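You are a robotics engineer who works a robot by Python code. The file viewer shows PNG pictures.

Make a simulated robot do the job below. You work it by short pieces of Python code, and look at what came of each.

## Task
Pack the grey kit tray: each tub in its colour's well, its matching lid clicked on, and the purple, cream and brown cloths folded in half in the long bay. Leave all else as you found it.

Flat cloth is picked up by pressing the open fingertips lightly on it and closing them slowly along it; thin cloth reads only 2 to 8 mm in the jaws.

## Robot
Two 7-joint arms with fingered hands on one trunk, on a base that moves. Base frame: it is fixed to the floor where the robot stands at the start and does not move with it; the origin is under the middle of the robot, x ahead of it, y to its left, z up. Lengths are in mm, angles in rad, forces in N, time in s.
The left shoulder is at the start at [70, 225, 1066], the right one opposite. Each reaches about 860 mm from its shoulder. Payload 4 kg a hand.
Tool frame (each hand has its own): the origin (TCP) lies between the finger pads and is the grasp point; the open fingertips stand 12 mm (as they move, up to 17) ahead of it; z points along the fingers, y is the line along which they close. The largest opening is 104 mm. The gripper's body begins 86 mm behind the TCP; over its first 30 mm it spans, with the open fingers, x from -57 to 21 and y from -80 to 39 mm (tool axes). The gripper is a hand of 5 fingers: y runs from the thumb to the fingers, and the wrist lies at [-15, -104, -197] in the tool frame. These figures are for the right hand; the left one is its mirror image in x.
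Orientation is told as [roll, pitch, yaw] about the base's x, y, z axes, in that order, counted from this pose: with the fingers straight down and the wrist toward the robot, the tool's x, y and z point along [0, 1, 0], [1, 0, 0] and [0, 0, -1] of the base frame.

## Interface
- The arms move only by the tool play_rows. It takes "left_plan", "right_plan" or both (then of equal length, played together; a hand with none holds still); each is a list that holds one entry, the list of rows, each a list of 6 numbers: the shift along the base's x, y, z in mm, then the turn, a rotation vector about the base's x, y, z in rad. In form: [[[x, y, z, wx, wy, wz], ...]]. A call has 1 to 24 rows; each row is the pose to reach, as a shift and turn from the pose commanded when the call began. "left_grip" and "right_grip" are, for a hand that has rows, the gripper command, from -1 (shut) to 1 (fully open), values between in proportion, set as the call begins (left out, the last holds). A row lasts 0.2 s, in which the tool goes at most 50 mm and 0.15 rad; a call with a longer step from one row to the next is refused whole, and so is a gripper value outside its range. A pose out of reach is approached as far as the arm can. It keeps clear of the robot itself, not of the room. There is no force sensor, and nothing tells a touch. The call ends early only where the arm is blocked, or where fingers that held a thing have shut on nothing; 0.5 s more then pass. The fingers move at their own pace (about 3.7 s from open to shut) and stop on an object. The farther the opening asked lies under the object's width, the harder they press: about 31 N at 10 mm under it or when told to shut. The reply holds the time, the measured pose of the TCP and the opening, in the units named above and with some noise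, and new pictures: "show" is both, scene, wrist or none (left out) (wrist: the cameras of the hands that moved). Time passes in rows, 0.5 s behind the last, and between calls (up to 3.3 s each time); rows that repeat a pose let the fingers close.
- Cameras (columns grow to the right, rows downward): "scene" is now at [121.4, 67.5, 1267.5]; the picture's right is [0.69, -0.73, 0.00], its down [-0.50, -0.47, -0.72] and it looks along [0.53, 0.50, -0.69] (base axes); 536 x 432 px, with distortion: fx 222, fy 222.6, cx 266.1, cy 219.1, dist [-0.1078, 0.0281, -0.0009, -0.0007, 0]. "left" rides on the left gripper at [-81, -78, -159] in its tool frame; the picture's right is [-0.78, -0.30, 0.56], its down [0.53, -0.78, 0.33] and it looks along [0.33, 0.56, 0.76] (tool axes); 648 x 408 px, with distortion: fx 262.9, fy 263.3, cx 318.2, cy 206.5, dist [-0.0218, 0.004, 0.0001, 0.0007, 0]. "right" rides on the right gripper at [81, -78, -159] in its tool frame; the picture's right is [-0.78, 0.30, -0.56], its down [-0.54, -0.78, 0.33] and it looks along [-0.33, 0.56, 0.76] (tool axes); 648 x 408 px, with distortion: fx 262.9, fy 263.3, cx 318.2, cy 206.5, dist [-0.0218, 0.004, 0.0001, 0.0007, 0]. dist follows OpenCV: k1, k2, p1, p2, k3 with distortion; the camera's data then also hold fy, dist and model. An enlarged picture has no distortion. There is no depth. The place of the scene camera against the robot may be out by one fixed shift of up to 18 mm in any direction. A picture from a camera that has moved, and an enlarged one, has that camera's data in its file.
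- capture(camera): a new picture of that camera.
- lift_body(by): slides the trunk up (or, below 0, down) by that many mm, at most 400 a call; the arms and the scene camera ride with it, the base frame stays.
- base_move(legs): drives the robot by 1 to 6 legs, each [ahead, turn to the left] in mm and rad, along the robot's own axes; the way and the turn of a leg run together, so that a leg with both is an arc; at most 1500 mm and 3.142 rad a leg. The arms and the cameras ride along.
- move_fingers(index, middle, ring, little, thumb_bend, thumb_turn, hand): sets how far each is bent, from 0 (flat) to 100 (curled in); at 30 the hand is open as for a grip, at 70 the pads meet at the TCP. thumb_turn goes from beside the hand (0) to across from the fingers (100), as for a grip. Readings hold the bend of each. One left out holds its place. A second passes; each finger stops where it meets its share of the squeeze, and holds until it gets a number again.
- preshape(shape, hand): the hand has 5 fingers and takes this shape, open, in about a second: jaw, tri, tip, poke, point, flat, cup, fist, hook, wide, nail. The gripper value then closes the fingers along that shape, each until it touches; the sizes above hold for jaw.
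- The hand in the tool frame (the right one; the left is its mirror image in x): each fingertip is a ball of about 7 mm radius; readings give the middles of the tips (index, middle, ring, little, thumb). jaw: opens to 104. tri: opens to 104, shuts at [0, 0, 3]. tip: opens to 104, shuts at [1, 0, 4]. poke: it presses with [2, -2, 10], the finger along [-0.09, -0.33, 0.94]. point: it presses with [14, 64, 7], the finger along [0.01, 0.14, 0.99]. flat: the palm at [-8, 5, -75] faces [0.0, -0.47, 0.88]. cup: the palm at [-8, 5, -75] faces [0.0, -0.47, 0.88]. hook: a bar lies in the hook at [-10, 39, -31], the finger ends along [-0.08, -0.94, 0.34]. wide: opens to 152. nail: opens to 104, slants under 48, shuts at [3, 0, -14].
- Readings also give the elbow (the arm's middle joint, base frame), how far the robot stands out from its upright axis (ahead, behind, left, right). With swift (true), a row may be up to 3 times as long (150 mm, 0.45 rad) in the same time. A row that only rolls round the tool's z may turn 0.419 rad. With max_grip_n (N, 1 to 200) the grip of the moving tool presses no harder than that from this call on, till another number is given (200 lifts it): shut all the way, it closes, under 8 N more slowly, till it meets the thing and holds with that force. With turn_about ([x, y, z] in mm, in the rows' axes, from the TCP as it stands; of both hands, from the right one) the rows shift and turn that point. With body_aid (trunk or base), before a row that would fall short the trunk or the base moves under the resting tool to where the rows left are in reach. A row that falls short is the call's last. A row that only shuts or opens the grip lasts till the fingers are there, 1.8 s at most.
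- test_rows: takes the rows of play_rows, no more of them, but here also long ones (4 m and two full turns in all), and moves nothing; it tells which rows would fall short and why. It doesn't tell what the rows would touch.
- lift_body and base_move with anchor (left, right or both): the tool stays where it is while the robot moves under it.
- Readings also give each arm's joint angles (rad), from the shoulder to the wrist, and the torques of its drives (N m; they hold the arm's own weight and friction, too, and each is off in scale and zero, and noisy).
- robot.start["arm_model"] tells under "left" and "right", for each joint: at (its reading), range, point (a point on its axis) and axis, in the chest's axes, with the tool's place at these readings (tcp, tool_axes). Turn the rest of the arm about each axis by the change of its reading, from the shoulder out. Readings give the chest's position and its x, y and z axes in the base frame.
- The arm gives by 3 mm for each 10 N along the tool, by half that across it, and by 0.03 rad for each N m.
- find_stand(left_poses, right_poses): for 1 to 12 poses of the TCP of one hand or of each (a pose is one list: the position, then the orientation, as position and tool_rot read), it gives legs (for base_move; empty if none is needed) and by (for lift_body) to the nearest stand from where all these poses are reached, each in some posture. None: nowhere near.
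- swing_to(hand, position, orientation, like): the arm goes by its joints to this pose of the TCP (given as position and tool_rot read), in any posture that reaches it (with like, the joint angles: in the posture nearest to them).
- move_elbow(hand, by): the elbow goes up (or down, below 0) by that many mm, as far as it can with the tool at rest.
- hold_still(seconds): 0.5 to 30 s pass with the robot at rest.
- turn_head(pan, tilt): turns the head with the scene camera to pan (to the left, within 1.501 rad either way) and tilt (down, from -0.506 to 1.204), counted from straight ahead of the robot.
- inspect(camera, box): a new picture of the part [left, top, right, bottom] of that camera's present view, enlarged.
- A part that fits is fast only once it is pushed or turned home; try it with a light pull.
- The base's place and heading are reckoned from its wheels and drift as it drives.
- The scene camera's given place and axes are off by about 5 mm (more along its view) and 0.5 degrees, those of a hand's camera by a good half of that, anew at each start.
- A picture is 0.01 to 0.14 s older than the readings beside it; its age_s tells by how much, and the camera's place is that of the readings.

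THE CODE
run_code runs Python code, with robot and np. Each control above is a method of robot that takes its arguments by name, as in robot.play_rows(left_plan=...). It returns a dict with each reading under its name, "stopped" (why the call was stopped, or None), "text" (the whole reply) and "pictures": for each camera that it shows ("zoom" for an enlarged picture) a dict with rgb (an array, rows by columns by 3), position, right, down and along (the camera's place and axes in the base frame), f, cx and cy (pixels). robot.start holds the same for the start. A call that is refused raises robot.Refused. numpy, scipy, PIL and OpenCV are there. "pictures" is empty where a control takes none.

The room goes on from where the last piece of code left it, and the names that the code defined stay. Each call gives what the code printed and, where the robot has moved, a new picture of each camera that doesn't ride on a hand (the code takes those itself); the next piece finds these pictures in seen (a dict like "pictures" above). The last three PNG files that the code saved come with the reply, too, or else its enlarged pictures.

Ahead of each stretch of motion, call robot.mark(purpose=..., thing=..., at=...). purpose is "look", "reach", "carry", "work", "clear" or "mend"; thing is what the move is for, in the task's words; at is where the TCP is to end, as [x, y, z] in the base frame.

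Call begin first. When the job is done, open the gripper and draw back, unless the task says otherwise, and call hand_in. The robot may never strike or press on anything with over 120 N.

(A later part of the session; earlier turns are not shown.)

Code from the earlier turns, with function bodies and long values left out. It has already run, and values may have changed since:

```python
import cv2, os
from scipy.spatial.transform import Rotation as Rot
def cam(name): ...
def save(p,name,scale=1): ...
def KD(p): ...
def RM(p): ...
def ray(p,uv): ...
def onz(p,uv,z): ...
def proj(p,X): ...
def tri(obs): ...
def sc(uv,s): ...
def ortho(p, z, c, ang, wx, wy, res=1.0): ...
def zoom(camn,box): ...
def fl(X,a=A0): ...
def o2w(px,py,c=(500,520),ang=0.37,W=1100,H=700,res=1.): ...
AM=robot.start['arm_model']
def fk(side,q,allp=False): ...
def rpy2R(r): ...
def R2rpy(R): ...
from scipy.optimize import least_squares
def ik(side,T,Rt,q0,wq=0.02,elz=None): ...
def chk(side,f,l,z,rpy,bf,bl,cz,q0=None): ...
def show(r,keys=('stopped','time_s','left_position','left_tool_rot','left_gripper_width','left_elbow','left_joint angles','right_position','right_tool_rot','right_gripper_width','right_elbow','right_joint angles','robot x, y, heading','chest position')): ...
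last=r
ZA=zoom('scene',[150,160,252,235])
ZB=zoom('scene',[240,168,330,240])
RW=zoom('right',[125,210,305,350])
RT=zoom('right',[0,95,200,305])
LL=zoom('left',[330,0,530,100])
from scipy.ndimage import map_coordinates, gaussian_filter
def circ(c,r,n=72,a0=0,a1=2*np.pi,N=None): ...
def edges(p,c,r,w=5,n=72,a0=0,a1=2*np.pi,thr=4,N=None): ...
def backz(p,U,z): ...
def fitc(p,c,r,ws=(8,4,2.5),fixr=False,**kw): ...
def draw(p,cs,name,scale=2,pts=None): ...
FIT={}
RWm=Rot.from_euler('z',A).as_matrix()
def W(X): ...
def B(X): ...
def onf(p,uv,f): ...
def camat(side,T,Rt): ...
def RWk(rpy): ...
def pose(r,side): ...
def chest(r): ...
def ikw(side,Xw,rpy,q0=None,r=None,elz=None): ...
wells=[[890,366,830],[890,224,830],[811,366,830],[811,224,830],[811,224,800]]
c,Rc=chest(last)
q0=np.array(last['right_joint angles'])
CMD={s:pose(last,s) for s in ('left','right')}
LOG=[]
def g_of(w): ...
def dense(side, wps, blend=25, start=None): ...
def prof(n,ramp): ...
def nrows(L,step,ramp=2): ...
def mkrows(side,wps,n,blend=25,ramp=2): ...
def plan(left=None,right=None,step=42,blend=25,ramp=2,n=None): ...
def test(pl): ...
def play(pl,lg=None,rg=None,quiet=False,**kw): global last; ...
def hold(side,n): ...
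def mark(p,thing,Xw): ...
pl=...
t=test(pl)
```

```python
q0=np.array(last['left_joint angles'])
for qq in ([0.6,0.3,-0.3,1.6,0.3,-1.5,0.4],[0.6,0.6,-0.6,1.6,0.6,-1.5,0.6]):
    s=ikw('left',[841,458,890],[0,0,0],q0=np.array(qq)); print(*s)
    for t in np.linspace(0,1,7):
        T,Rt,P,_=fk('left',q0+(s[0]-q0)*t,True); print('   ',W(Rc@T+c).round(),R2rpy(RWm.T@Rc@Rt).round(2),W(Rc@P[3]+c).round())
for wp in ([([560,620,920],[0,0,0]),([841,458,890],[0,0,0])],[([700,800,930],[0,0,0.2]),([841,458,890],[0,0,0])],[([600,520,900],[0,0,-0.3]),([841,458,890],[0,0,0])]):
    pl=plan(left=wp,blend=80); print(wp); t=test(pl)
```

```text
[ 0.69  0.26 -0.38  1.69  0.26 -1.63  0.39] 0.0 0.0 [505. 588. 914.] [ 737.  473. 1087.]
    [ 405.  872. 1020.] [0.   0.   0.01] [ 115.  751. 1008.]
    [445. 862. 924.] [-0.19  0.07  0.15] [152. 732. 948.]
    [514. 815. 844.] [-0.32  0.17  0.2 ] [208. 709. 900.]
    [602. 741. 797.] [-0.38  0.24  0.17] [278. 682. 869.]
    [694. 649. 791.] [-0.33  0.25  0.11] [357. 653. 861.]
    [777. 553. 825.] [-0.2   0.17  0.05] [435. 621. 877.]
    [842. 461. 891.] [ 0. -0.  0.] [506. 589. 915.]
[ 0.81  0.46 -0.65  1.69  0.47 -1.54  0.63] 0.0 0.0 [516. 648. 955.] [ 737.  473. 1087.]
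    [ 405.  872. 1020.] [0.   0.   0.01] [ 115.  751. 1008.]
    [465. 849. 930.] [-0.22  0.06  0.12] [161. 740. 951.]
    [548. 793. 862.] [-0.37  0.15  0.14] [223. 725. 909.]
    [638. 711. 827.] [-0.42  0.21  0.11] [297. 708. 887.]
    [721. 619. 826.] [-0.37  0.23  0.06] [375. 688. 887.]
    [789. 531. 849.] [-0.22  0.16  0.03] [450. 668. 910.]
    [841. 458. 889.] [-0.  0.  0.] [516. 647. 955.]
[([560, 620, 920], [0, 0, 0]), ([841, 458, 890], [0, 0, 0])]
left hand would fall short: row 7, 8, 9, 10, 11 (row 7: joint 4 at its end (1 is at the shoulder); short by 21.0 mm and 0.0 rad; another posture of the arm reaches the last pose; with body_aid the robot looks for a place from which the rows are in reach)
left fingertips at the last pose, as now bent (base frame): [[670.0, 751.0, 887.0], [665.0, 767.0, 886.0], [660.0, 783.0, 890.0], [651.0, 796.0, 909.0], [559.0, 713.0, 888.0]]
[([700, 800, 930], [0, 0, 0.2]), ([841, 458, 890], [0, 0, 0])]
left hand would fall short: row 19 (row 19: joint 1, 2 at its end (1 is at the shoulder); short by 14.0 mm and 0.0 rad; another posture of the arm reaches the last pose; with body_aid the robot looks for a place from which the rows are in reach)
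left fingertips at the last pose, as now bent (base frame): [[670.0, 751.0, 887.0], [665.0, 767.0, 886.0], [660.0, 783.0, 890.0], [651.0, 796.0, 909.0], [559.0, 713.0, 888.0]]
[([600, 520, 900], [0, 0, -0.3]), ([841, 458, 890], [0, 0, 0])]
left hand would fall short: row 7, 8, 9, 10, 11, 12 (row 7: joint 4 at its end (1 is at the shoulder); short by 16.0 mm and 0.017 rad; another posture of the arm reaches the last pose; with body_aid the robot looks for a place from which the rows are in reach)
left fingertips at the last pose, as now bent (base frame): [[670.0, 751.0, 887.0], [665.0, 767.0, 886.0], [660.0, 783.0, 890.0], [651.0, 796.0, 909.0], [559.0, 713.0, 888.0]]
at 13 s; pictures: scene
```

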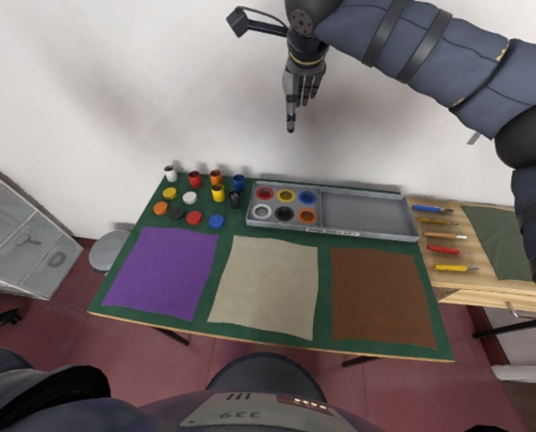

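```python
for X in ([700,560,980],[760,520,990],[780,500,1000]):
  for qq in ([0.4,0.5,-0.2,2.0,0.4,-1.7,0.4],):
    s=ikw('left',X,[0,0,0],q0=np.array(qq)); print(X,*s)
    for t in np.linspace(0,1,7):
        T,Rt,P,_=fk('left',q0+(s[0]-q0)*t,True); print('   ',W(Rc@T+c).round(),R2rpy(RWm.T@Rc@Rt).round(2),W(Rc@P[3]+c).round())
def dls(side,q,rows):
    q=np.array(q,float); lo,hi=np.array(AM[side]['range']).T; c,Rc=chest(last); out=[]
    for row in rows:
        T=Rc.T@(CMD[side][0]+row[:3]-c); R=Rc.T@Rot.from_rotvec(row[3:]).as_matrix()@CMD[side][1]
        for it in range(20):
            t,r,P,Ax=fk(side,q,True); e=np.r_[(T-t)/1000,Rot.from_matrix(R@r.T).as_rotvec()*0.3]
            J=np.r_[np.cross(Ax,t-P).T/1000,Ax.T*0.3]
            q=np.clip(q+0.5*J.T@np.linalg.solve(J@J.T+1e-5*np.eye(6),e),lo,hi)
        out.append(np.r_[q,W(Rc@P[3]+c)])
    return np.array(out)
pl=plan(left=[([800,490,940],[0,0,0]),([841,458,890],[0,0,0])],blend=60); print(dls('left',q0,pl['left'])[::3].round(2))
```

```text
[700, 560, 980] [ 0.57  0.61 -0.11  2.24  0.66 -1.98  0.47] 0.0 0.0 [449. 697. 932.] [ 596.  575. 1177.]
    [ 405.  872. 1020.] [0.   0.   0.01] [ 115.  751. 1008.]
    [449. 839. 960.] [-0.12  0.07  0.04] [155. 746. 962.]
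    [504. 792. 922.] [-0.2   0.13  0.04] [206. 738. 928.]
    [563. 737. 908.] [-0.22  0.16  0.02] [264. 730. 906.]
    [619. 677. 916.] [-0.18  0.15 -0.  ] [327. 720. 899.]
    [665. 617. 942.] [-0.1   0.1  -0.01] [390. 709. 908.]
    [700. 560. 981.] [ 0.01  0.   -0.  ] [450. 698. 933.]
[760, 520, 990] [ 0.73  0.43 -0.23  2.04  0.49 -1.98  0.42] 0.0 0.0 [503. 644. 939.] [ 656.  535. 1187.]
    [ 405.  872. 1020.] [0.   0.   0.01] [ 115.  751. 1008.]
    [446. 846. 945.] [-0.16  0.07  0.08] [156. 739. 953.]
    [509. 797. 895.] [-0.27  0.14  0.09] [214. 724. 911.]
    [582. 733. 875.] [-0.3   0.19  0.05] [284. 706. 886.]
    [654. 662. 888.] [-0.27  0.19  0.01] [360. 687. 882.]
    [715. 589. 929.] [-0.16  0.13 -0.  ] [435. 666. 900.]
    [759. 520. 989.] [-0.  0.  0.] [503. 644. 939.]
[780, 500, 1000] [ 0.8   0.37 -0.28  1.96  0.44 -1.98  0.42] 0.0 0.0 [524. 626. 950.] [ 676.  515. 1197.]
    [ 405.  872. 1020.] [0.   0.   0.01] [ 115.  751. 1008.]
    [446. 847. 940.] [-0.17  0.07  0.09] [158. 736. 949.]
    [512. 797. 885.] [-0.3   0.15  0.1 ] [219. 718. 905.]
    [591. 729. 865.] [-0.34  0.2   0.06] [293. 698. 880.]
    [669. 652. 881.] [-0.3   0.21  0.01] [374. 675. 878.]
    [734. 574. 928.] [-0.18  0.15 -0.01] [453. 651. 902.]
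    [779. 500. 998.] [-0.    0.01  0.  ] [523. 625. 949.]
[[  -0.86    0.78    1.67    2.02    1.59   -1.73   -0.35  117.03  752.5  1007.05]
 [  -0.83    0.87    1.45    2.25    1.49   -1.57   -0.03  140.89  772.31 1015.81]
 [  -0.83    1.17    1.13    2.36    1.29   -1.35    0.42  208.37  819.05 1068.64]
 [  -0.89    1.69    0.9     2.28    1.13   -1.1     0.92  334.81  835.35 1174.91]
 [  -1.08    2.17    0.94    2.04    1.09   -0.96    1.25  467.19  773.74 1235.39]
 [  -1.15    2.55    0.83    1.74    1.1    -0.77    1.42  549.71  683.48 1253.13]]
at 13 s; pictures: none, as the robot has not moved
```

```python
X=[710,560,930]
s=ikw('left',X,[0,0,0],q0=np.array([0.4,0.6,-0.1,2.0,0.6,-1.7,0.45])); print(*s)
zs=[W(Rc@fk('left',q0+(s[0]-q0)*t)[0]+c).round() for t in np.linspace(0,1,7)]; print(np.array(zs))
mark('reach','black tub',X)
r=robot.preshape(shape='tri',hand='left'); print(r['left_fingertips'],r['left_bend'],r['left_gripper_width'])
r=robot.swing_to(hand='left',position=B(X).tolist(),orientation=R2rpy(RWk([0,0,0])).tolist(),like=s[0].tolist()); last=r; show(r)
CMD['left']=(B(X),RWk([0,0,0]))
print(W(r['left_position']),W(r['right_position']))
L3=cam('left'); save(L3,'L3.png',1.5)
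```

```text
[ 0.43  0.63 -0.14  2.21  0.59 -1.81  0.46] 0.0 0.0 [417. 701. 915.] [ 606.  575. 1127.]
[[ 405.  872. 1020.]
 [ 450.  844.  957.]
 [ 505.  800.  912.]
 [ 564.  746.  889.]
 [ 621.  686.  886.]
 [ 670.  623.  902.]
 [ 708.  561.  930.]]
[[-7.7, 57.3, 3.2], [8.6, 58.8, 3.6], [24.6, -7.5, -51.0], [36.4, -8.7, -55.4], [0.2, -59.9, 1.5]] [31.0, 30.0, 93.0, 92.0, 30.0, 97.0] 102.0
stopped None
time_s 17.7
left_position [454.2, 782.1, 929.6]
left_tool_rot [-0.003, 0.002, 0.379]
left_gripper_width 102.0
left_elbow [101.0, 858.0, 973.0]
left_joint angles [0.522, 0.883, -0.354, 2.204, 0.754, -1.634, 0.686]
right_position [663.6, 582.8, 1108.4]
right_tool_rot [0.0, 0.002, 0.384]
right_gripper_width 103.6
right_elbow [565.0, 229.0, 1226.0]
right_joint angles [1.798, 0.23, -1.403, 1.414, -1.983, 1.569, -1.991]
robot x, y, heading [102.8, 343.4, 0.388]
chest position [100.8, 344.7, 1149.9]
[709.94  560.325 929.6  ] [ 831.396  297.995 1108.4  ]
at 18 s; pictures: scene, L3.png
```

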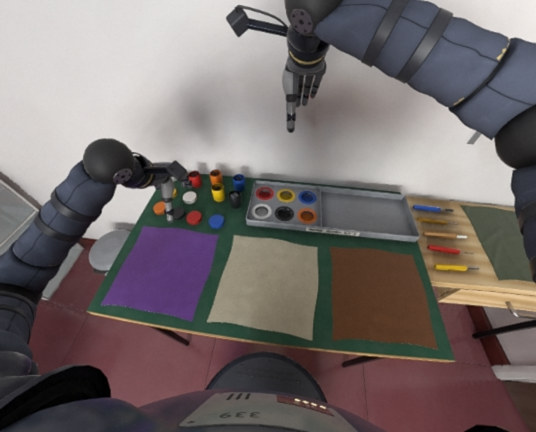

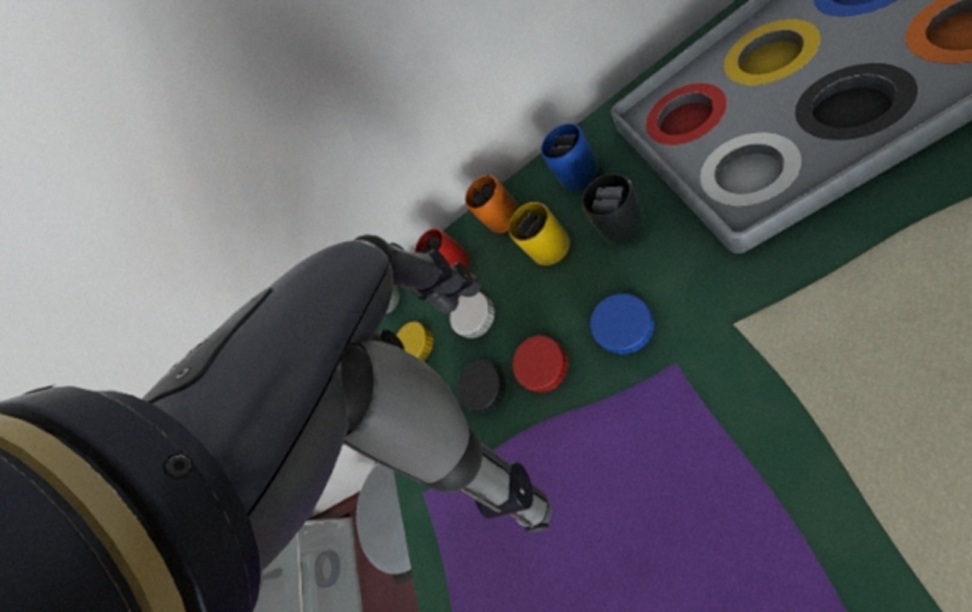

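```python
def zat(camn,X,rad,p=None,minw=100):
    p=p or cam(camn); U=proj(p,np.r_[circ(X,rad,16),circ(np.array(X)-[0,0,0],rad,16)])
    H,Wd=p['rgb'].shape[:2]; c=(U.max(0)+U.min(0))/2; e=(U.max(0)-U.min(0))
    w=max(e[0],e[1]*Wd/H,Wd/6.); h=w*H/Wd
    x0=np.clip(c[0]-w/2,0,Wd-w); y0=np.clip(c[1]-h/2,0,H-h)
    return zoom(camn,[x0,y0,min(x0+w,Wd),min(y0+h,H)])
z1=zat('left',B([841,457,820]),45); save(z1,'a.png',1.5)
z2=zat('left',B([866,520,820]),45); save(z2,'b.png',1.5)
z3=zat('left',B([760,502,795]),40); save(z3,'c.png',1.5)
```

```text
at 18 s; pictures: a.png, b.png, c.png
```

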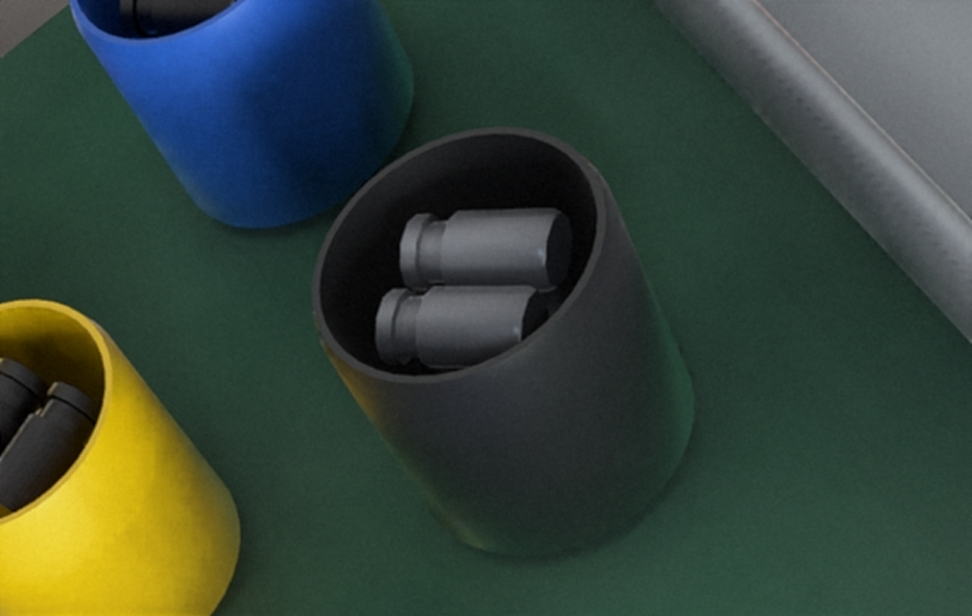

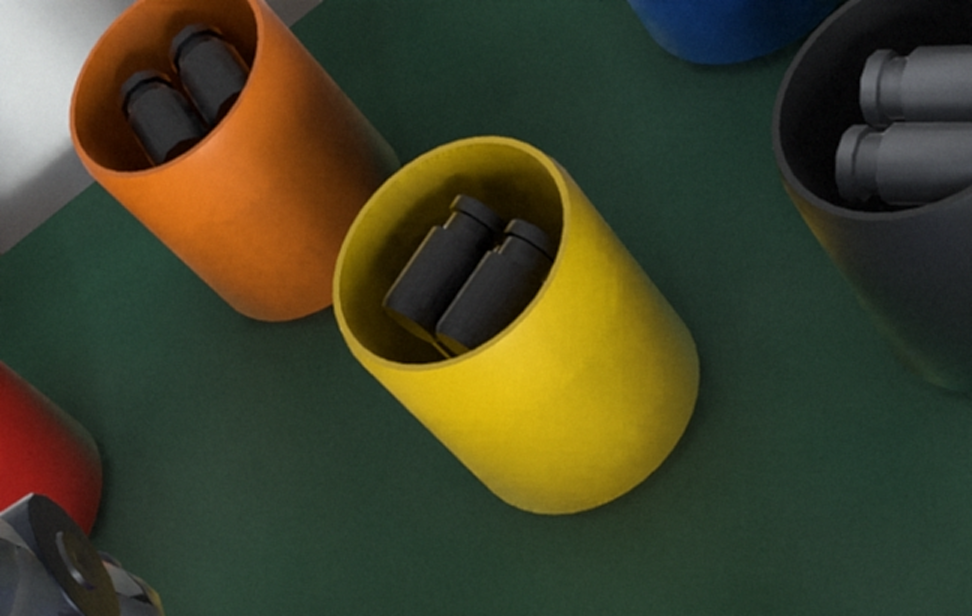

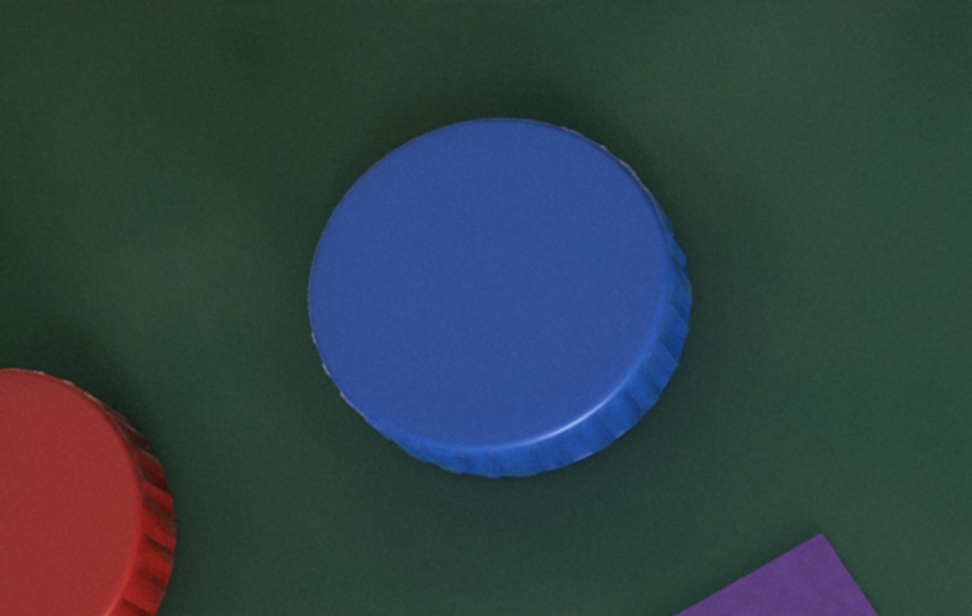

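```python
COL=['red','yellow','blue','white','black','orange']
G=dict(zt=782.,zw=801.,Rw=30.6,rw=21.,Ht=52.,Rt=19.6,rt=18.3,Hl=13.,Rl=23.5,Rl2=23.8,zf=786.)
CAMC={'scene':np.zeros(6),'left':np.zeros(6),'right':np.zeros(6)}
JIT={}
def cpose(p,cc=None,jit=None):
    cc=CAMC[p['cam']] if cc is None else cc; jit=JIT.get(p['pid'],np.zeros(6)) if jit is None else jit
    if '_M' not in p: p['_M']=RM(p)
    M=p['_M']; d=cc+jit
    return np.array(p['position'])+M.T@d[:3], Rot.from_rotvec(d[3:]/1000).as_matrix()@M
def cor(p):
    o,M=cpose(p); q={k:v for k,v in p.items() if k!='_M'}; q.update(position=o,right=M[0],down=M[1],along=M[2]); return q
def pj(p,o,M,X):
    Xc=(X-o)@M.T; return Xc[:,:2]/Xc[:,2:]*p['f']+[p['cx'],p['cy']]
def curves(kind,c,o,g,N=None):
    # c: centre of the top face (base frame); o: camera place
    ez=np.array([0,0,1.]) if N is None else N/np.linalg.norm(N)
    d=o-c; dh=d-ez*(d@ez); D=np.linalg.norm(dh); e1=dh/D; e2=np.cross(ez,e1)
    def arc(r,h,a0,a1,n):
        t=np.linspace(a0,a1,n)[:,None]; return c-ez*h+r*(np.cos(t)*e1+np.sin(t)*e2), -np.sin(t)*e1+np.cos(t)*e2
    def side(r,h0,h1,n):
        a=np.arccos(min(r/D,0.99)); h=np.linspace(h0,h1,n)[:,None]
        return [(c-ez*h+r*(np.cos(a)*e1+s*np.sin(a)*e2),np.tile(ez,(n,1))) for s in (1,-1)]
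    pi=np.pi
    if kind=='well': L=[arc(g['Rw'],0,0,2*pi*47/48,48),arc(g['rw'],0,0,2*pi*23/24,24)]
    if kind=='ring': L=[arc(g['Rw'],0,0,2*pi*47/48,48)]
    if kind=='tub': L=[arc(g['Rt'],0,pi/2,3*pi/2,20),arc(g['rt'],0,-1.3,1.3,20),arc(g['Rt'],g['Ht'],-1.2,1.2,12)]+side(g['Rt'],4,g['Ht']-6,10)
    if kind=='tubw': L=[arc(g['Rt'],0,pi/2,3*pi/2,20),arc(g['rt'],0,-1.3,1.3,20)]+side(g['Rt'],3,28,10)
    if kind=='lid': L=[arc(g['Rl'],0,pi/2,3*pi/2,28),arc(g['Rl2'],g['Hl'],-1.35,1.35,24)]+side(g['Rl2'],3,g['Hl']-2,3)
    return np.concatenate([a for a,b in L]),np.concatenate([b for a,b in L])
def search(p,P,Tn,wmm,thr=5):
    if '_g' not in p: p['_g']=gaussian_filter(np.sqrt(p['rgb'].astype(float))*16,(0.7,0.7,0))
    im=p['_g']; H,Wd=im.shape[:2]; o,M=cpose(p)
    U=pj(p,o,M,P); T=pj(p,o,M,P+Tn*0.1)-U; T/=np.linalg.norm(T,axis=1)[:,None]; Nn=np.stack([T[:,1],-T[:,0]],1)
    scl=p['f']/np.mean((P-o)@M[2]); w=max(wmm*scl,1.75)
    s=np.arange(-np.ceil(w)-1,np.ceil(w)+1.01,0.25); Q=U[:,None]+s[None,:,None]*Nn[:,None]
    ok=(Q[...,0].min(1)>2)&(Q[...,1].min(1)>2)&(Q[...,0].max(1)<Wd-3)&(Q[...,1].max(1)<H-3)
    v=sum(np.stack([map_coordinates(im[...,k],[Q[...,1]+j*T[:,1:2],Q[...,0]+j*T[:,0:1]],order=1,mode='nearest') for k in range(3)],-1) for j in (-2,-1,0,1,2))/5
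    g=np.linalg.norm(v[:,8:]-v[:,:-8],axis=-1)/2; ss=s[4:-4]
    i=(g*np.exp(-0.5*(ss/(w*1.2))**2)).argmax(1); ar=np.arange(len(i))
    ok&=(g[ar,i]>thr)&(i>0)&(i<len(ss)-1)
    wt=g**3*(abs(np.arange(len(ss))[None]-i[:,None])<=3); off=(wt*ss).sum(1)/(wt.sum(1)+1e-9)
    return ok,U+Nn*off[:,None],Nn,scl
def fitobj(ps,kind,c,free='xy',N=None,ws=(3,1.5,0.8),mask=None):
    c=np.array(c,float); N=np.array([0,0,1.]) if N is None else np.array(N,float)
    def un(x):
        cc=c+[x[0],x[1],x[2] if 'z' in free else 0]; return cc,(N+[x[3]/50,x[4]/50,0] if 'n' in free else N)
    for w in ws:
        D=[]
        for p in ps:
            o,M=cpose(p); P,Tn=curves(kind,c,o,G,N); ok,E,Nn,scl=search(p,P,Tn,w)
            if mask is not None: ok&=mask(p,P)
            D.append((p,o,M,ok,E,Nn,scl))
        def res(x):
            cc,n=un(x); return np.concatenate([(((pj(p,o,M,curves(kind,cc,o,G,n)[0])-E)*Nn).sum(1)/scl)[ok] for p,o,M,ok,E,Nn,scl in D]+[x*0.02])
        s=least_squares(res,np.zeros(5),loss='cauchy',f_scale=max(0.15,w/6)); c,N=un(s.x); N=N/np.linalg.norm(N)
    return c,N,dict(n=len(s.fun)-5,inl=int((abs(s.fun[:-5])<0.3).sum()),med=round(float(np.median(abs(s.fun[:-5]))),2))
def ovl(p,items,scale=1.5,name=None):
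    im=cv2.resize(p['rgb'],None,fx=scale,fy=scale,interpolation=cv2.INTER_CUBIC); o,M=cpose(p)
    for it in items:
        for u in (pj(p,o,M,curves(it[0],it[1],o,G,it[2] if len(it)>2 else None)[0])+.5)*scale-.5:
            if abs(u).max()<5000: cv2.circle(im,(int(round(u[0])),int(round(u[1]))),1,(0,255,255),-1)
    if name: save(im,name)
    return im
def tag(p,camn):
    p['cam']=camn; p['pid']=(camn,)+tuple(np.round(p['position'],0).tolist()) if camn!='scene' else ('scene',)+tuple(np.round(p['position'],1).tolist()); return p
def zt(camn,X,rad,p=None): return tag(zat(camn,X,rad,p),camn)
for p,cn in ((ZA,'scene'),(ZB,'scene'),(RW,'right'),(RT,'right'),(LL,'left')): tag(p,cn)
XY={k:np.mean([x[1][0][:2] for x in v.values()],0) for k,v in FIT.items()}
def ztop(kind,g=None):
    g=g or G; return {'well':g['zw'],'ring':g['zw'],'tub':g['zt']+g['Ht'],'lid':g['zt']+g['Hl'],'tubw':g['zf']+g['Ht']}[kind]
def C3(key,g=None,xy=None): return np.r_[(xy or XY)[key],ztop(key[0],g)]
OBS=[]
def addobs(p,key,c0=None,kind=None,ws=(4,2,1)):
    kind=kind or key[0]
    c,N,info=fitobj([p],kind,C3(key) if c0 is None else c0,ws=ws)
    OBS.append(dict(p=p,key=key,kind=kind,c=c)); return c,info
for k,v in FIT.items():
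    for cn,(p,a) in v.items():
        c0=onz(p,proj(p,a[0])[0],ztop(k[0])); c,info=addobs(p,k,c0,ws=(2,1))
ims=[]
for k in [('tub','black'),('tub','yellow'),('tub','blue'),('tub','orange'),('lid','blue'),('lid','red'),('lid','black'),('well','red'),('well','yellow'),('well','white'),('well','black')]:
    p=zt('left',C3(k)-[0,0,20 if k[0]=='tub' else 0],48,L3); c,info=addobs(p,k,ws=(6,4,2,1)); print(k,W(c),W(c-C3(k)),info); ims.append(ovl(p,[(k[0],c)],0.6))
def sheet(ims,name,nc=3):
    h=max(i.shape[0] for i in ims); w=max(i.shape[1] for i in ims); nr=(len(ims)+nc-1)//nc
    S=np.zeros((h*nr,w*nc,3),np.uint8)
    for j,i in enumerate(ims): S[j//nc*h:j//nc*h+i.shape[0],j%nc*w:j%nc*w+i.shape[1]]=i
    save(S,name)
sheet(ims,'a.png')
```

```text
('tub', 'black') [839.829 455.18  834.   ] [-1.1   -2.155  0.   ] {'n': 46, 'inl': 27, 'med': 0.21}
('tub', 'yellow') [864.893 516.894 834.   ] [-1.751 -3.58   0.   ] {'n': 60, 'inl': 35, 'med': 0.16}
('tub', 'blue') [918.807 457.816 834.   ] [-3.251 -3.542  0.   ] {'n': 64, 'inl': 37, 'med': 0.12}
('tub', 'orange') [932.759 542.697 834.   ] [-2.589 -4.614  0.   ] {'n': 65, 'inl': 37, 'med': 0.16}
('lid', 'blue') [762.498 499.412 795.   ] [ 3.123 -1.744  0.   ] {'n': 36, 'inl': 21, 'med': 0.24}
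('lid', 'red') [768.229 573.717 795.   ] [ 9.241 -3.873  0.   ] {'n': 37, 'inl': 20, 'med': 0.21}
('lid', 'black') [776.545 634.445 795.   ] [ 7.268 -3.068  0.   ] {'n': 40, 'inl': 15, 'med': 0.38}
('well', 'red') [887.673 366.165 801.   ] [-0.831 -0.691  0.   ] {'n': 72, 'inl': 53, 'med': 0.2}
('well', 'yellow') [887.291 295.961 801.   ] [-1.33   0.435  0.   ] {'n': 72, 'inl': 51, 'med': 0.17}
('well', 'white') [809.444 366.314 801.   ] [ 0.107 -0.31   0.   ] {'n': 72, 'inl': 40, 'med': 0.27}
('well', 'black') [809.213 296.049 801.   ] [-0.027  0.769  0.   ] {'n': 68, 'inl': 37, 'med': 0.25}
at 18 s; pictures: a.png
```

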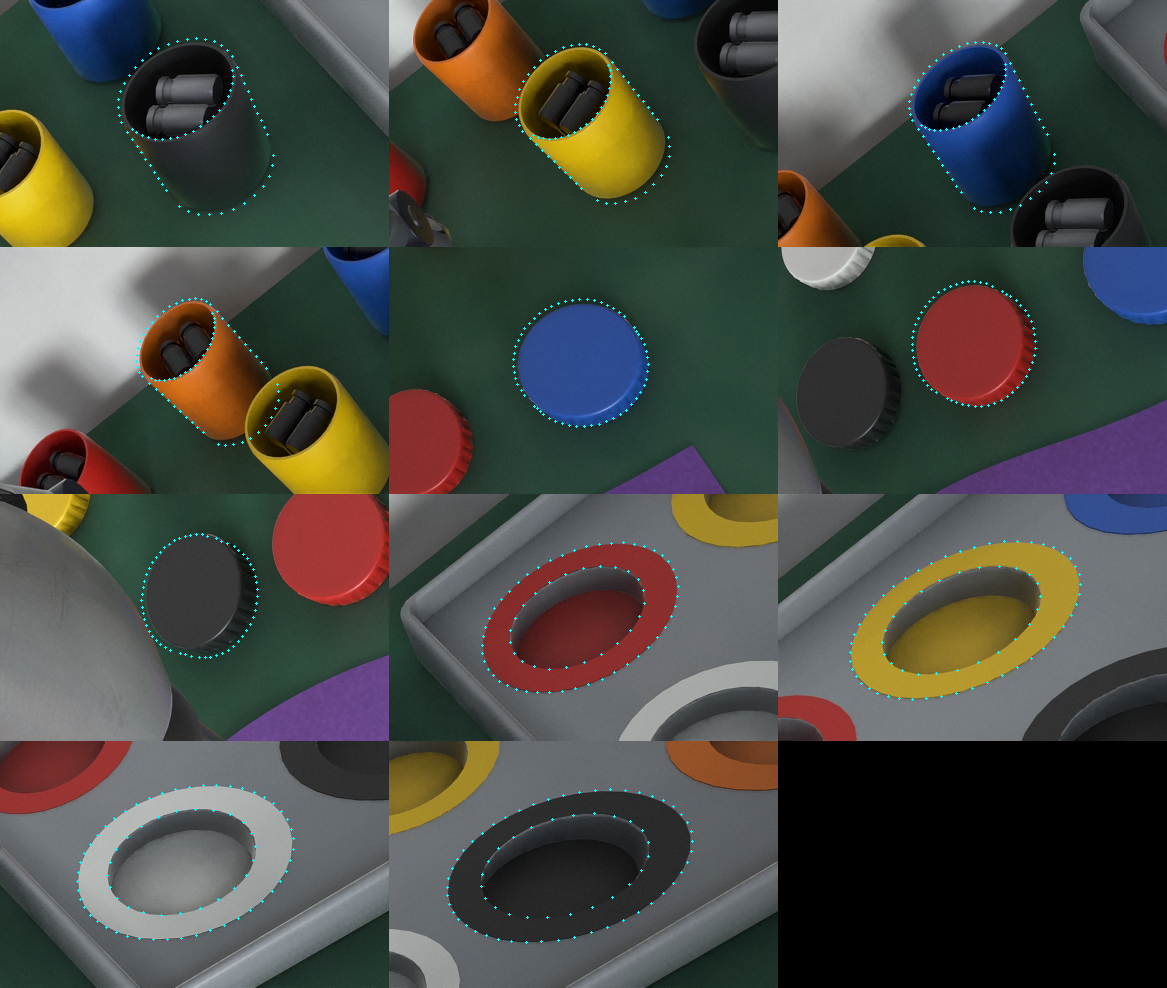

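```python
from scipy.sparse import lil_matrix
def refit_obs(ws=(2,1)):
    for ob in OBS: ob['c']=fitobj([ob['p']],ob['kind'],ob['c'],ws=ws)[0]
def getedges(w):
    for ob in OBS:
        p=ob['p'];o,M=cpose(p); P,Tn=curves(ob['kind'],ob['c'],o,G); ob['e']=search(p,P,Tn,w)
def fitdims(keys,w):
    getedges(w)
    def res(x,ob_xy):
        g=dict(G); g.update(zip(keys,x)); out=[]
        for ob,d in zip(OBS,ob_xy):
            p=ob['p'];o,M=cpose(p);ok,E,Nn,scl=ob['e']
            out.append((((pj(p,o,M,curves(ob['kind'],ob['c']+[d[0],d[1],0],o,g)[0])-E)*Nn).sum(1)/scl)[ok])
        return out
    nk=len(keys); x0=np.r_[[G[k] for k in keys],np.zeros(2*len(OBS))]
    rr=res(x0[:nk],np.zeros((len(OBS),2))); S=lil_matrix((sum(map(len,rr)),len(x0))); i=0
    for j,a in enumerate(rr): S[i:i+len(a),:nk]=1; S[i:i+len(a),nk+2*j:nk+2*j+2]=1; i+=len(a)
    s=least_squares(lambda x:np.concatenate(res(x[:nk],x[nk:].reshape(-1,2))),x0,jac_sparsity=S,loss='soft_l1',f_scale=0.15,max_nfev=25)
    G.update(zip(keys,map(float,s.x[:nk])))
    for ob,d in zip(OBS,s.x[nk:].reshape(-1,2)): ob['c']=ob['c']+[d[0],d[1],0]
    print({k:round(G[k],2) for k in keys},np.median(abs(s.fun)).round(3),len(s.fun))
G.update(Rt=19.,rt=17.8,Ht=50.,Rl=22.8,Rl2=23.1)
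refit_obs((3,1.5))
for w in (2,1.2,0.8): fitdims(['Rw','rw','Ht','Rt','rt','Hl','Rl','Rl2'],w)
def BA(keys=('zt','zw','Rw','rw','Ht','Rt','rt','Hl','Rl','Rl2'),w=0.8,verbose=True):
    getedges(w)
    objs=sorted({ob['key'] for ob in OBS}); pids=sorted({ob['p']['pid'] for ob in OBS}); cams=['scene','left','right']; nk=len(keys)
    x0=np.r_[[G[k] for k in keys],np.concatenate([CAMC[c_] for c_ in cams]),np.concatenate([JIT.get(k,np.zeros(6)) for k in pids]),np.concatenate([XY[k] for k in objs])]
    i1=nk;i2=i1+18;i3=i2+6*len(pids)
    sig=np.r_[[10,10,10,9,9,9],[2.5,2.5,3.5,5,5,5],[2.5,2.5,3.5,5,5,5],np.tile([.5,.5,.5,1.2,1.2,1.2],len(pids))]
    def un(x):
        g=dict(G); g.update(zip(keys,x[:nk]))
        return g,dict(zip(cams,x[i1:i2].reshape(3,6))),dict(zip(pids,x[i2:i3].reshape(-1,6))),dict(zip(objs,x[i3:].reshape(-1,2)))
    def one(ob,g,cc,jj,xy):
        p=ob['p'];o,M=cpose(p,cc[p['cam']],jj[p['pid']]);ok,E,Nn,scl=ob['e']
        return (((pj(p,o,M,curves(ob['kind'],C3(ob['key'],g,xy),o,g)[0])-E)*Nn).sum(1))[ok]
    # weights: robust from the single-picture fit
    Wt=[]
    for ob in OBS:
        p=ob['p'];o,M=cpose(p);ok,E,Nn,scl=ob['e']; r0=(((pj(p,o,M,curves(ob['kind'],ob['c'],o,G)[0])-E)*Nn).sum(1))[ok]
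        sg=np.hypot(0.6,0.2*scl); Wt.append(1/(sg*2)/np.sqrt(1+(r0/(0.5*sg))**2))
    x=x0.copy()
    for it in range(4):
        u=un(x); H=np.zeros((len(x),len(x))); b=np.zeros(len(x)); tot=[]
        for ob,wt in zip(OBS,Wt):
            r0=one(ob,*u)*wt; idx=list(range(nk))+[i1+6*cams.index(ob['p']['cam'])+k for k in range(6)]+[i2+6*pids.index(ob['p']['pid'])+k for k in range(6)]+[i3+2*objs.index(ob['key'])+k for k in range(2)]
            J=[]
            for k in idx:
                xx=x.copy(); xx[k]+=1e-2; J.append((one(ob,*un(xx))*wt-r0)/1e-2)
            J=np.array(J).T; rw=1/(1+(r0**2).mean()/1.0) if it>1 and len(r0) else 1
            H[np.ix_(idx,idx)]+=rw*J.T@J; b[idx]+=rw*J.T@r0; tot.append(np.sqrt((r0**2).mean()) if len(r0) else 0)
        k=np.arange(i1,i3); H[k,k]+=1/sig**2; b[k]+=x[k]/sig**2; H+=1e-6*np.eye(len(x))
        x-=np.linalg.solve(H,b)
    g,cc,jj,xy=un(x); G.update({k:float(v) for k,v in g.items()}); CAMC.update(cc); JIT.update(jj); XY.update(xy)
    sd=np.sqrt(np.diag(np.linalg.inv(H)))
    for ob in OBS: ob['c']=fitobj([ob['p']],ob['kind'],C3(ob['key']),ws=(1.5,0.8))[0]
    if verbose:
        print({k:(round(G[k],2),round(float(s_),2)) for k,s_ in zip(keys,sd)})
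        for j,c_ in enumerate(cams): print(c_,CAMC[c_].round(1),sd[i1+6*j:i1+6*j+6].round(1))
        print('rms',np.round(np.median(tot),2),np.round(max(tot),2),'jit max',abs(x[i2:i3]).reshape(-1,6).max(0).round(1))
        for j,k in enumerate(objs): print(k,W(C3(k)).round(1),sd[i3+2*j:i3+2*j+2].round(1),[(ob['p']['cam'][0],float(np.linalg.norm(ob['c']-C3(k)).round(1))) for ob in OBS if ob['key']==k])
BA()
```

```text
{'Rw': 30.71, 'rw': 21.08, 'Ht': 47.16, 'Rt': 19.46, 'rt': 17.05, 'Hl': 12.04, 'Rl': 22.92, 'Rl2': 23.17} 0.214 3127
{'Rw': 30.71, 'rw': 21.09, 'Ht': 46.52, 'Rt': 19.66, 'rt': 16.99, 'Hl': 11.93, 'Rl': 22.96, 'Rl2': 23.18} 0.186 3124
{'Rw': 30.71, 'rw': 21.09, 'Ht': 46.3, 'Rt': 19.74, 'rt': 17.0, 'Hl': 11.93, 'Rl': 22.97, 'Rl2': 23.18} 0.18 3121
{'zt': (779.26, 2.47), 'zw': (793.78, 2.47), 'Rw': (31.09, 0.1), 'rw': (21.48, 0.08), 'Ht': (47.41, 0.26), 'Rt': (20.04, 0.08), 'rt': (17.37, 0.11), 'Hl': (11.64, 0.22), 'Rl': (23.19, 0.13), 'Rl2': (23.49, 0.1)}
scene [-1.6 -0.   2.2  4.  -7.7  2.1] [2.2 2.2 2.6 2.  2.3 2.2]
left [-1.1  0.9 -1.4  4.6 -0.8  7.3] [1.9 1.9 2.3 1.7 1.6 1.8]
right [ 0.7  0.4  2.8 -0.9  2.2  3.4] [1.9 1.9 2.3 2.6 2.5 2.5]
rms 0.18 0.39 jit max [0.3 0.2 0.1 0.3 0.5 1.3]
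('lid', 'black') [776.2 636.2 790.9] [2.1 2.1] [('s', 0.1), ('l', 0.1), ('l', 0.1)]
('lid', 'blue') [761.1 500.2 790.9] [2.1 2. ] [('s', 0.5), ('r', 0.2), ('l', 0.1)]
('lid', 'orange') [791.  702.8 790.9] [2.2 2.1] [('s', 0.1), ('l', 0.1)]
('lid', 'red') [766.3 575.4 790.9] [2.1 2. ] [('s', 0.2), ('l', 0.1), ('l', 0.1)]
('lid', 'white') [849.4 620.2 790.9] [2.2 2.1] [('s', 0.2), ('l', 0.3)]
('lid', 'yellow') [861.3 699.2 790.9] [2.3 2.2] [('s', 0.2), ('l', 0.2)]
('tub', 'black') [842.9 455.9 826.7] [2.2 2. ] [('s', 0.7), ('r', 0.3), ('l', 0.2)]
('tub', 'blue') [924.3 459.3 826.7] [2.3 2. ] [('s', 0.3), ('r', 0.2), ('l', 0.1)]
('tub', 'orange') [937.7 546.3 826.7] [2.3 2.1] [('s', 0.2), ('r', 0.1), ('l', 0.1)]
('tub', 'red') [923.6 620.4 826.7] [2.3 2.2] [('s', 0.2), ('r', 0.2)]
('tub', 'white') [944.4 723.2 826.7] [2.4 2.2] [('s', 1.0), ('l', 0.4)]
('tub', 'yellow') [868.4 519.5 826.7] [2.2 2. ] [('s', 0.5), ('r', 0.1), ('l', 0.1)]
('well', 'black') [813.6 291.7 793.8] [2.2 2. ] [('s', 0.1), ('r', 0.1), ('l', 0.1)]
('well', 'blue') [894.3 219.5 793.8] [2.3 2.1] [('s', 0.1), ('r', 0.1)]
('well', 'orange') [813.8 219.2 793.8] [2.2 2.1] [('s', 0.1), ('r', 0.1)]
('well', 'red') [893.7 364.6 793.8] [2.3 2. ] [('s', 0.1), ('r', 0.1), ('l', 0.1)]
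('well', 'white') [813.3 364.2 793.8] [2.2 2. ] [('s', 0.2), ('r', 0.1), ('l', 0.1)]
('well', 'yellow') [894.1 292.1 793.8] [2.3 2. ] [('s', 0.1), ('r', 0.1), ('l', 0.1)]
at 18 s; pictures: none, as the robot has not moved
```

```python
def P3(key): return W(C3(key))
t=P3(('tub','black'))
pl=plan(left=[([t[0]-25,t[1]+20,905],[0,0,0]),([t[0],t[1],865],[0,0,0])],right=[([730,20,960],[0,-0.2,0.35]),([720,5,900],[0,-0.3,0.45])],blend=50)
print(len(pl['left'])); r=test(pl)
for s_ in pl: print(dls(s_,last[s_+'_joint angles'],pl[s_])[-1].round(2))
if 'short' not in r['text']:
    mark('reach','black tub',[t[0],t[1],865])
    r=play(pl,lg=58); print(r['left_fingertips'],r['left_bend'],r['left_joint angles'],r['right_joint angles'])
    L4=cam('left'); R4=cam('right'); save(L4,'L4.png',1.5); save(R4,'R4.png',1.5)
```

```text
12
every row is in reach
left fingertips at the last pose, as now bent (base frame): [[673.0, 748.0, 862.0], [668.0, 764.0, 861.0], [600.0, 755.0, 920.0], [594.0, 765.0, 927.0], [560.0, 712.0, 863.0]]
right fingertips at the last pose, as now bent (base frame): [[701.0, 314.0, 914.0], [715.0, 304.0, 914.0], [727.0, 291.0, 918.0], [732.0, 276.0, 935.0], [630.0, 228.0, 881.0]]
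[  0.78   0.46  -0.68   1.67   0.45  -1.48   0.64 509.99 647.54 947.63]
[   1.27    1.46   -1.57    2.17   -2.31    0.47   -2.48  349.45 -266.26 1132.84]
left at [842.2 456.6 864.4] err [-0.7  0.7 -0.6] [-0.005  0.003  0.003] w 57.1 elbow [509. 647. 946.] t 20.6
right at [719.6   4.4 899.8] err [-0.4 -0.6 -0.2] [-0.001  0.002 -0.002] w 103.6 elbow [ 348. -267. 1132.] t 20.6
[[-8.5, 35.8, 3.1], [9.4, 36.2, 4.3], [24.7, -7.2, -55.0], [37.4, -8.2, -62.2], [0.0, -36.2, 3.6]] [48.0, 48.0, 95.0, 96.0, 48.0, 100.0] [0.777, 0.463, -0.668, 1.669, 0.454, -1.482, 0.637] [1.229, 1.461, -1.534, 2.171, -2.313, 0.478, -2.48]
at 21 s; pictures: scene, L4.png, R4.png
```

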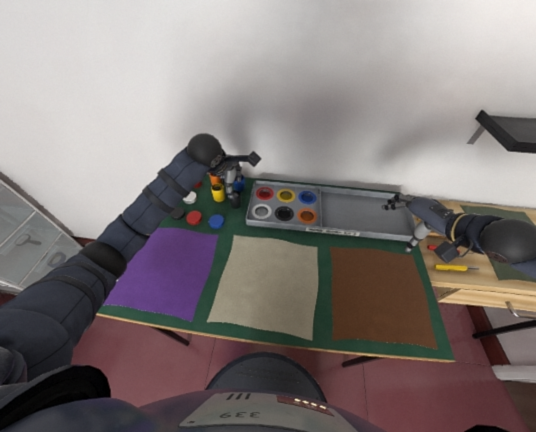

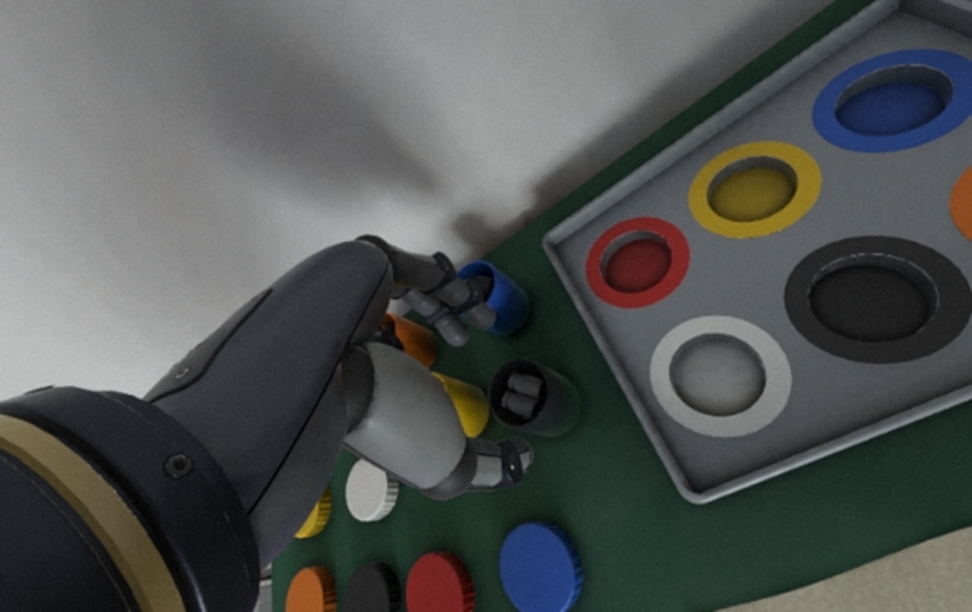

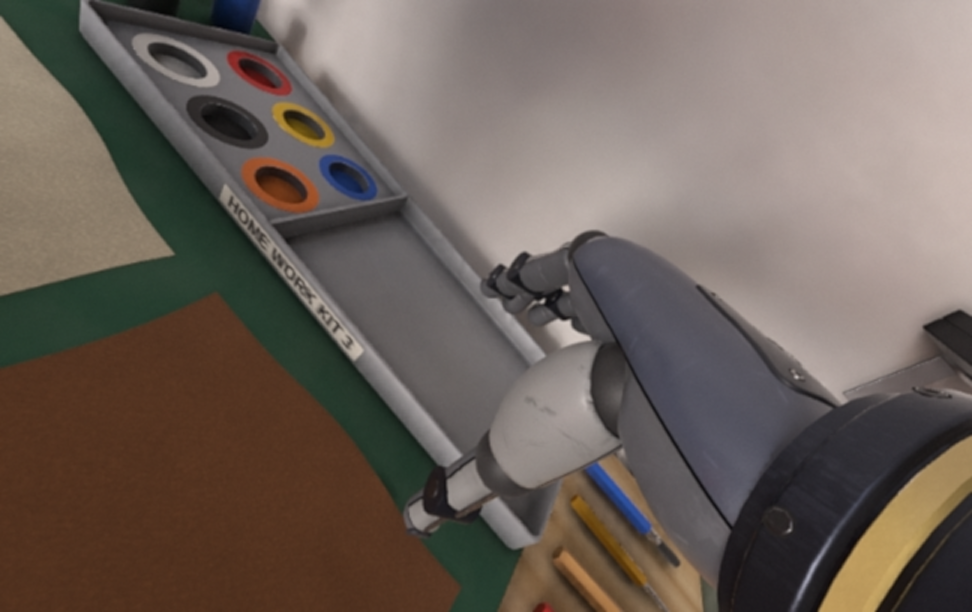

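```python
def look(camn,keys,kinds=None,ws=(3,1.5,0.8),add=True,minfrac=0.35):
    p0=tag(cam(camn),camn); ims=[]
    for k in keys:
        kind=(kinds or {}).get(k,k[0])
        cz=C3(k)-[0,0,{'tub':20,'lid':5}.get(kind,0)]; u=proj(p0,cz)[0]; H,Wd=p0['rgb'].shape[:2]
        if not(10<u[0]<Wd-10 and 10<u[1]<H-10): continue
        p=zt(camn,cz,{'tub':42,'lid':36}.get(kind,40),p0); c,N,info=fitobj([p],kind,C3(k),ws=ws)
        ok=info['inl']>minfrac*len(curves(kind,c,np.array(p['position']),G)[0])
        if add and ok: OBS.append(dict(p=p,key=k,kind=kind,c=c))
        print(camn,k,W(c-C3(k)).round(1),info,'' if ok else 'DROPPED'); ims.append(ovl(p,[(kind,c)],0.6))
    return ims
WK=[('well',k) for k in COL]
ims=look('left',WK+[('tub','black'),('lid','blue'),('lid','red'),('lid','white')])+look('right',WK)+look('scene',WK[:1]+WK[5:]+[('lid','blue'),('lid','red'),('tub','yellow')])
sheet(ims,'a.png',4)
BA()
zf=zt('left',B([843,456,850]),60); 
def tips(r,side):
    T,R=pose(r,side); return T+np.array(r[side+'_fingertips'])@R.T
draw(cor(zf),[],'b.png',1.5,tips(last,'left')[[0,1,4]])
zs=zt('scene',B([843,456,870]),80); draw(cor(zs),[],'c.png',1.5,tips(last,'left'));
```

```text
left ('well', 'red') [0.1 0.7 0. ] {'n': 72, 'inl': 64, 'med': 0.16} 
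left ('well', 'yellow') [0.3 0.5 0. ] {'n': 72, 'inl': 59, 'med': 0.2} 
left ('well', 'blue') [0.6 0.6 0. ] {'n': 64, 'inl': 49, 'med': 0.17} 
left ('well', 'white') [-0.2  0.5  0. ] {'n': 72, 'inl': 46, 'med': 0.22} 
left ('well', 'black') [0.1 0.4 0. ] {'n': 68, 'inl': 44, 'med': 0.19} 
left ('tub', 'black') [-0.2  0.7  0. ] {'n': 69, 'inl': 45, 'med': 0.17} 
left ('lid', 'blue') [-0.1  0.5  0. ] {'n': 47, 'inl': 43, 'med': 0.08} 
left ('lid', 'white') [0.2 0.7 0. ] {'n': 44, 'inl': 42, 'med': 0.06} 
right ('well', 'red') [2.  3.2 0. ] {'n': 72, 'inl': 67, 'med': 0.13} 
right ('well', 'yellow') [2.4 3.5 0. ] {'n': 72, 'inl': 70, 'med': 0.08} 
right ('well', 'blue') [2.5 3.4 0. ] {'n': 72, 'inl': 52, 'med': 0.16} 
right ('well', 'white') [1.9 3.7 0. ] {'n': 72, 'inl': 70, 'med': 0.07} 
right ('well', 'black') [2.1 3.7 0. ] {'n': 71, 'inl': 57, 'med': 0.2} 
right ('well', 'orange') [2.3 3.8 0. ] {'n': 72, 'inl': 55, 'med': 0.13} 
scene ('well', 'red') [-0.1  0.1  0. ] {'n': 72, 'inl': 62, 'med': 0.04} 
scene ('well', 'orange') [0.1 0.3 0. ] {'n': 72, 'inl': 72, 'med': 0.1} 
scene ('lid', 'blue') [-0.4  0.2  0. ] {'n': 58, 'inl': 58, 'med': 0.04} 
scene ('lid', 'red') [-0.3  0.1  0. ] {'n': 58, 'inl': 58, 'med': 0.11} 
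scene ('tub', 'yellow') [0.2 0.4 0. ] {'n': 72, 'inl': 62, 'med': 0.13} 
{'zt': (781.4, 1.86), 'zw': (796.28, 1.85), 'Rw': (30.98, 0.05), 'rw': (21.4, 0.05), 'Ht': (47.56, 0.2), 'Rt': (19.97, 0.05), 'rt': (17.42, 0.1), 'Hl': (11.52, 0.17), 'Rl': (23.09, 0.09), 'Rl2': (23.46, 0.07)}
scene [-1.9 -0.8  3.1  4.  -6.8  2. ] [2.  1.7 2.3 1.5 1.7 1.5]
left [-1.7  1.3 -2.6  3.9 -0.9  6.8] [1.4 1.7 1.9 1.3 1.1 1.3]
right [ 0.4  1.9  2.  -3.2  2.9  1.7] [1.8 1.4 1.9 1.4 1.5 1.4]
rms 0.17 0.34 jit max [0.3 0.3 0.1 0.6 0.5 1.6]
('lid', 'black') [775.4 636.2 792.9] [1.6 1.6] [('s', 0.2), ('l', 0.1), ('l', 0.1)]
('lid', 'blue') [760.2 500.5 792.9] [1.6 1.5] [('s', 0.2), ('r', 0.2), ('l', 0.0), ('l', 0.0), ('s', 0.1)]
('lid', 'orange') [790.2 702.5 792.9] [1.7 1.6] [('s', 0.0), ('l', 0.1)]
('lid', 'red') [765.4 575.4 792.9] [1.6 1.6] [('s', 0.1), ('l', 0.1), ('l', 0.0), ('s', 0.1)]
('lid', 'white') [848.6 620.  792.9] [1.6 1.6] [('s', 0.2), ('l', 0.3), ('l', 0.1)]
('lid', 'yellow') [860.3 698.9 792.9] [1.7 1.6] [('s', 0.1), ('l', 0.1)]
('tub', 'black') [841.6 456.5 829. ] [1.5 1.5] [('s', 0.6), ('r', 0.1), ('l', 0.1), ('l', 0.1)]
('tub', 'blue') [922.8 459.7 829. ] [1.5 1.5] [('s', 0.2), ('r', 0.1), ('l', 0.1)]
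('tub', 'orange') [936.2 546.4 829. ] [1.6 1.6] [('s', 0.1), ('r', 0.1), ('l', 0.1)]
('tub', 'red') [922.3 620.3 829. ] [1.6 1.6] [('s', 0.0), ('r', 0.0)]
('tub', 'white') [943.2 722.9 829. ] [1.7 1.7] [('s', 0.4), ('l', 0.3)]
('tub', 'yellow') [867.1 519.7 829. ] [1.6 1.5] [('s', 0.3), ('r', 0.2), ('l', 0.1), ('s', 0.2)]
('well', 'black') [812.3 292.9 796.3] [1.5 1.5] [('s', 0.1), ('r', 0.1), ('l', 0.0), ('l', 0.1), ('r', 0.1)]
('well', 'blue') [892.7 221.2 796.3] [1.4 1.5] [('s', 0.2), ('r', 0.0), ('l', 0.1), ('r', 0.1)]
('well', 'orange') [812.5 220.8 796.3] [1.5 1.5] [('s', 0.0), ('r', 0.1), ('r', 0.1), ('s', 0.1)]
('well', 'red') [892.1 365.4 796.3] [1.5 1.5] [('s', 0.1), ('r', 0.2), ('l', 0.1), ('l', 0.1), ('r', 0.2), ('s', 0.1)]
('well', 'white') [812.  365.  796.3] [1.5 1.5] [('s', 0.2), ('r', 0.0), ('l', 0.1), ('l', 0.1), ('r', 0.0)]
('well', 'yellow') [892.4 293.3 796.3] [1.5 1.5] [('s', 0.1), ('r', 0.0), ('l', 0.1), ('l', 0.1), ('r', 0.1)]
at 21 s; pictures: a.png, b.png, c.png
```

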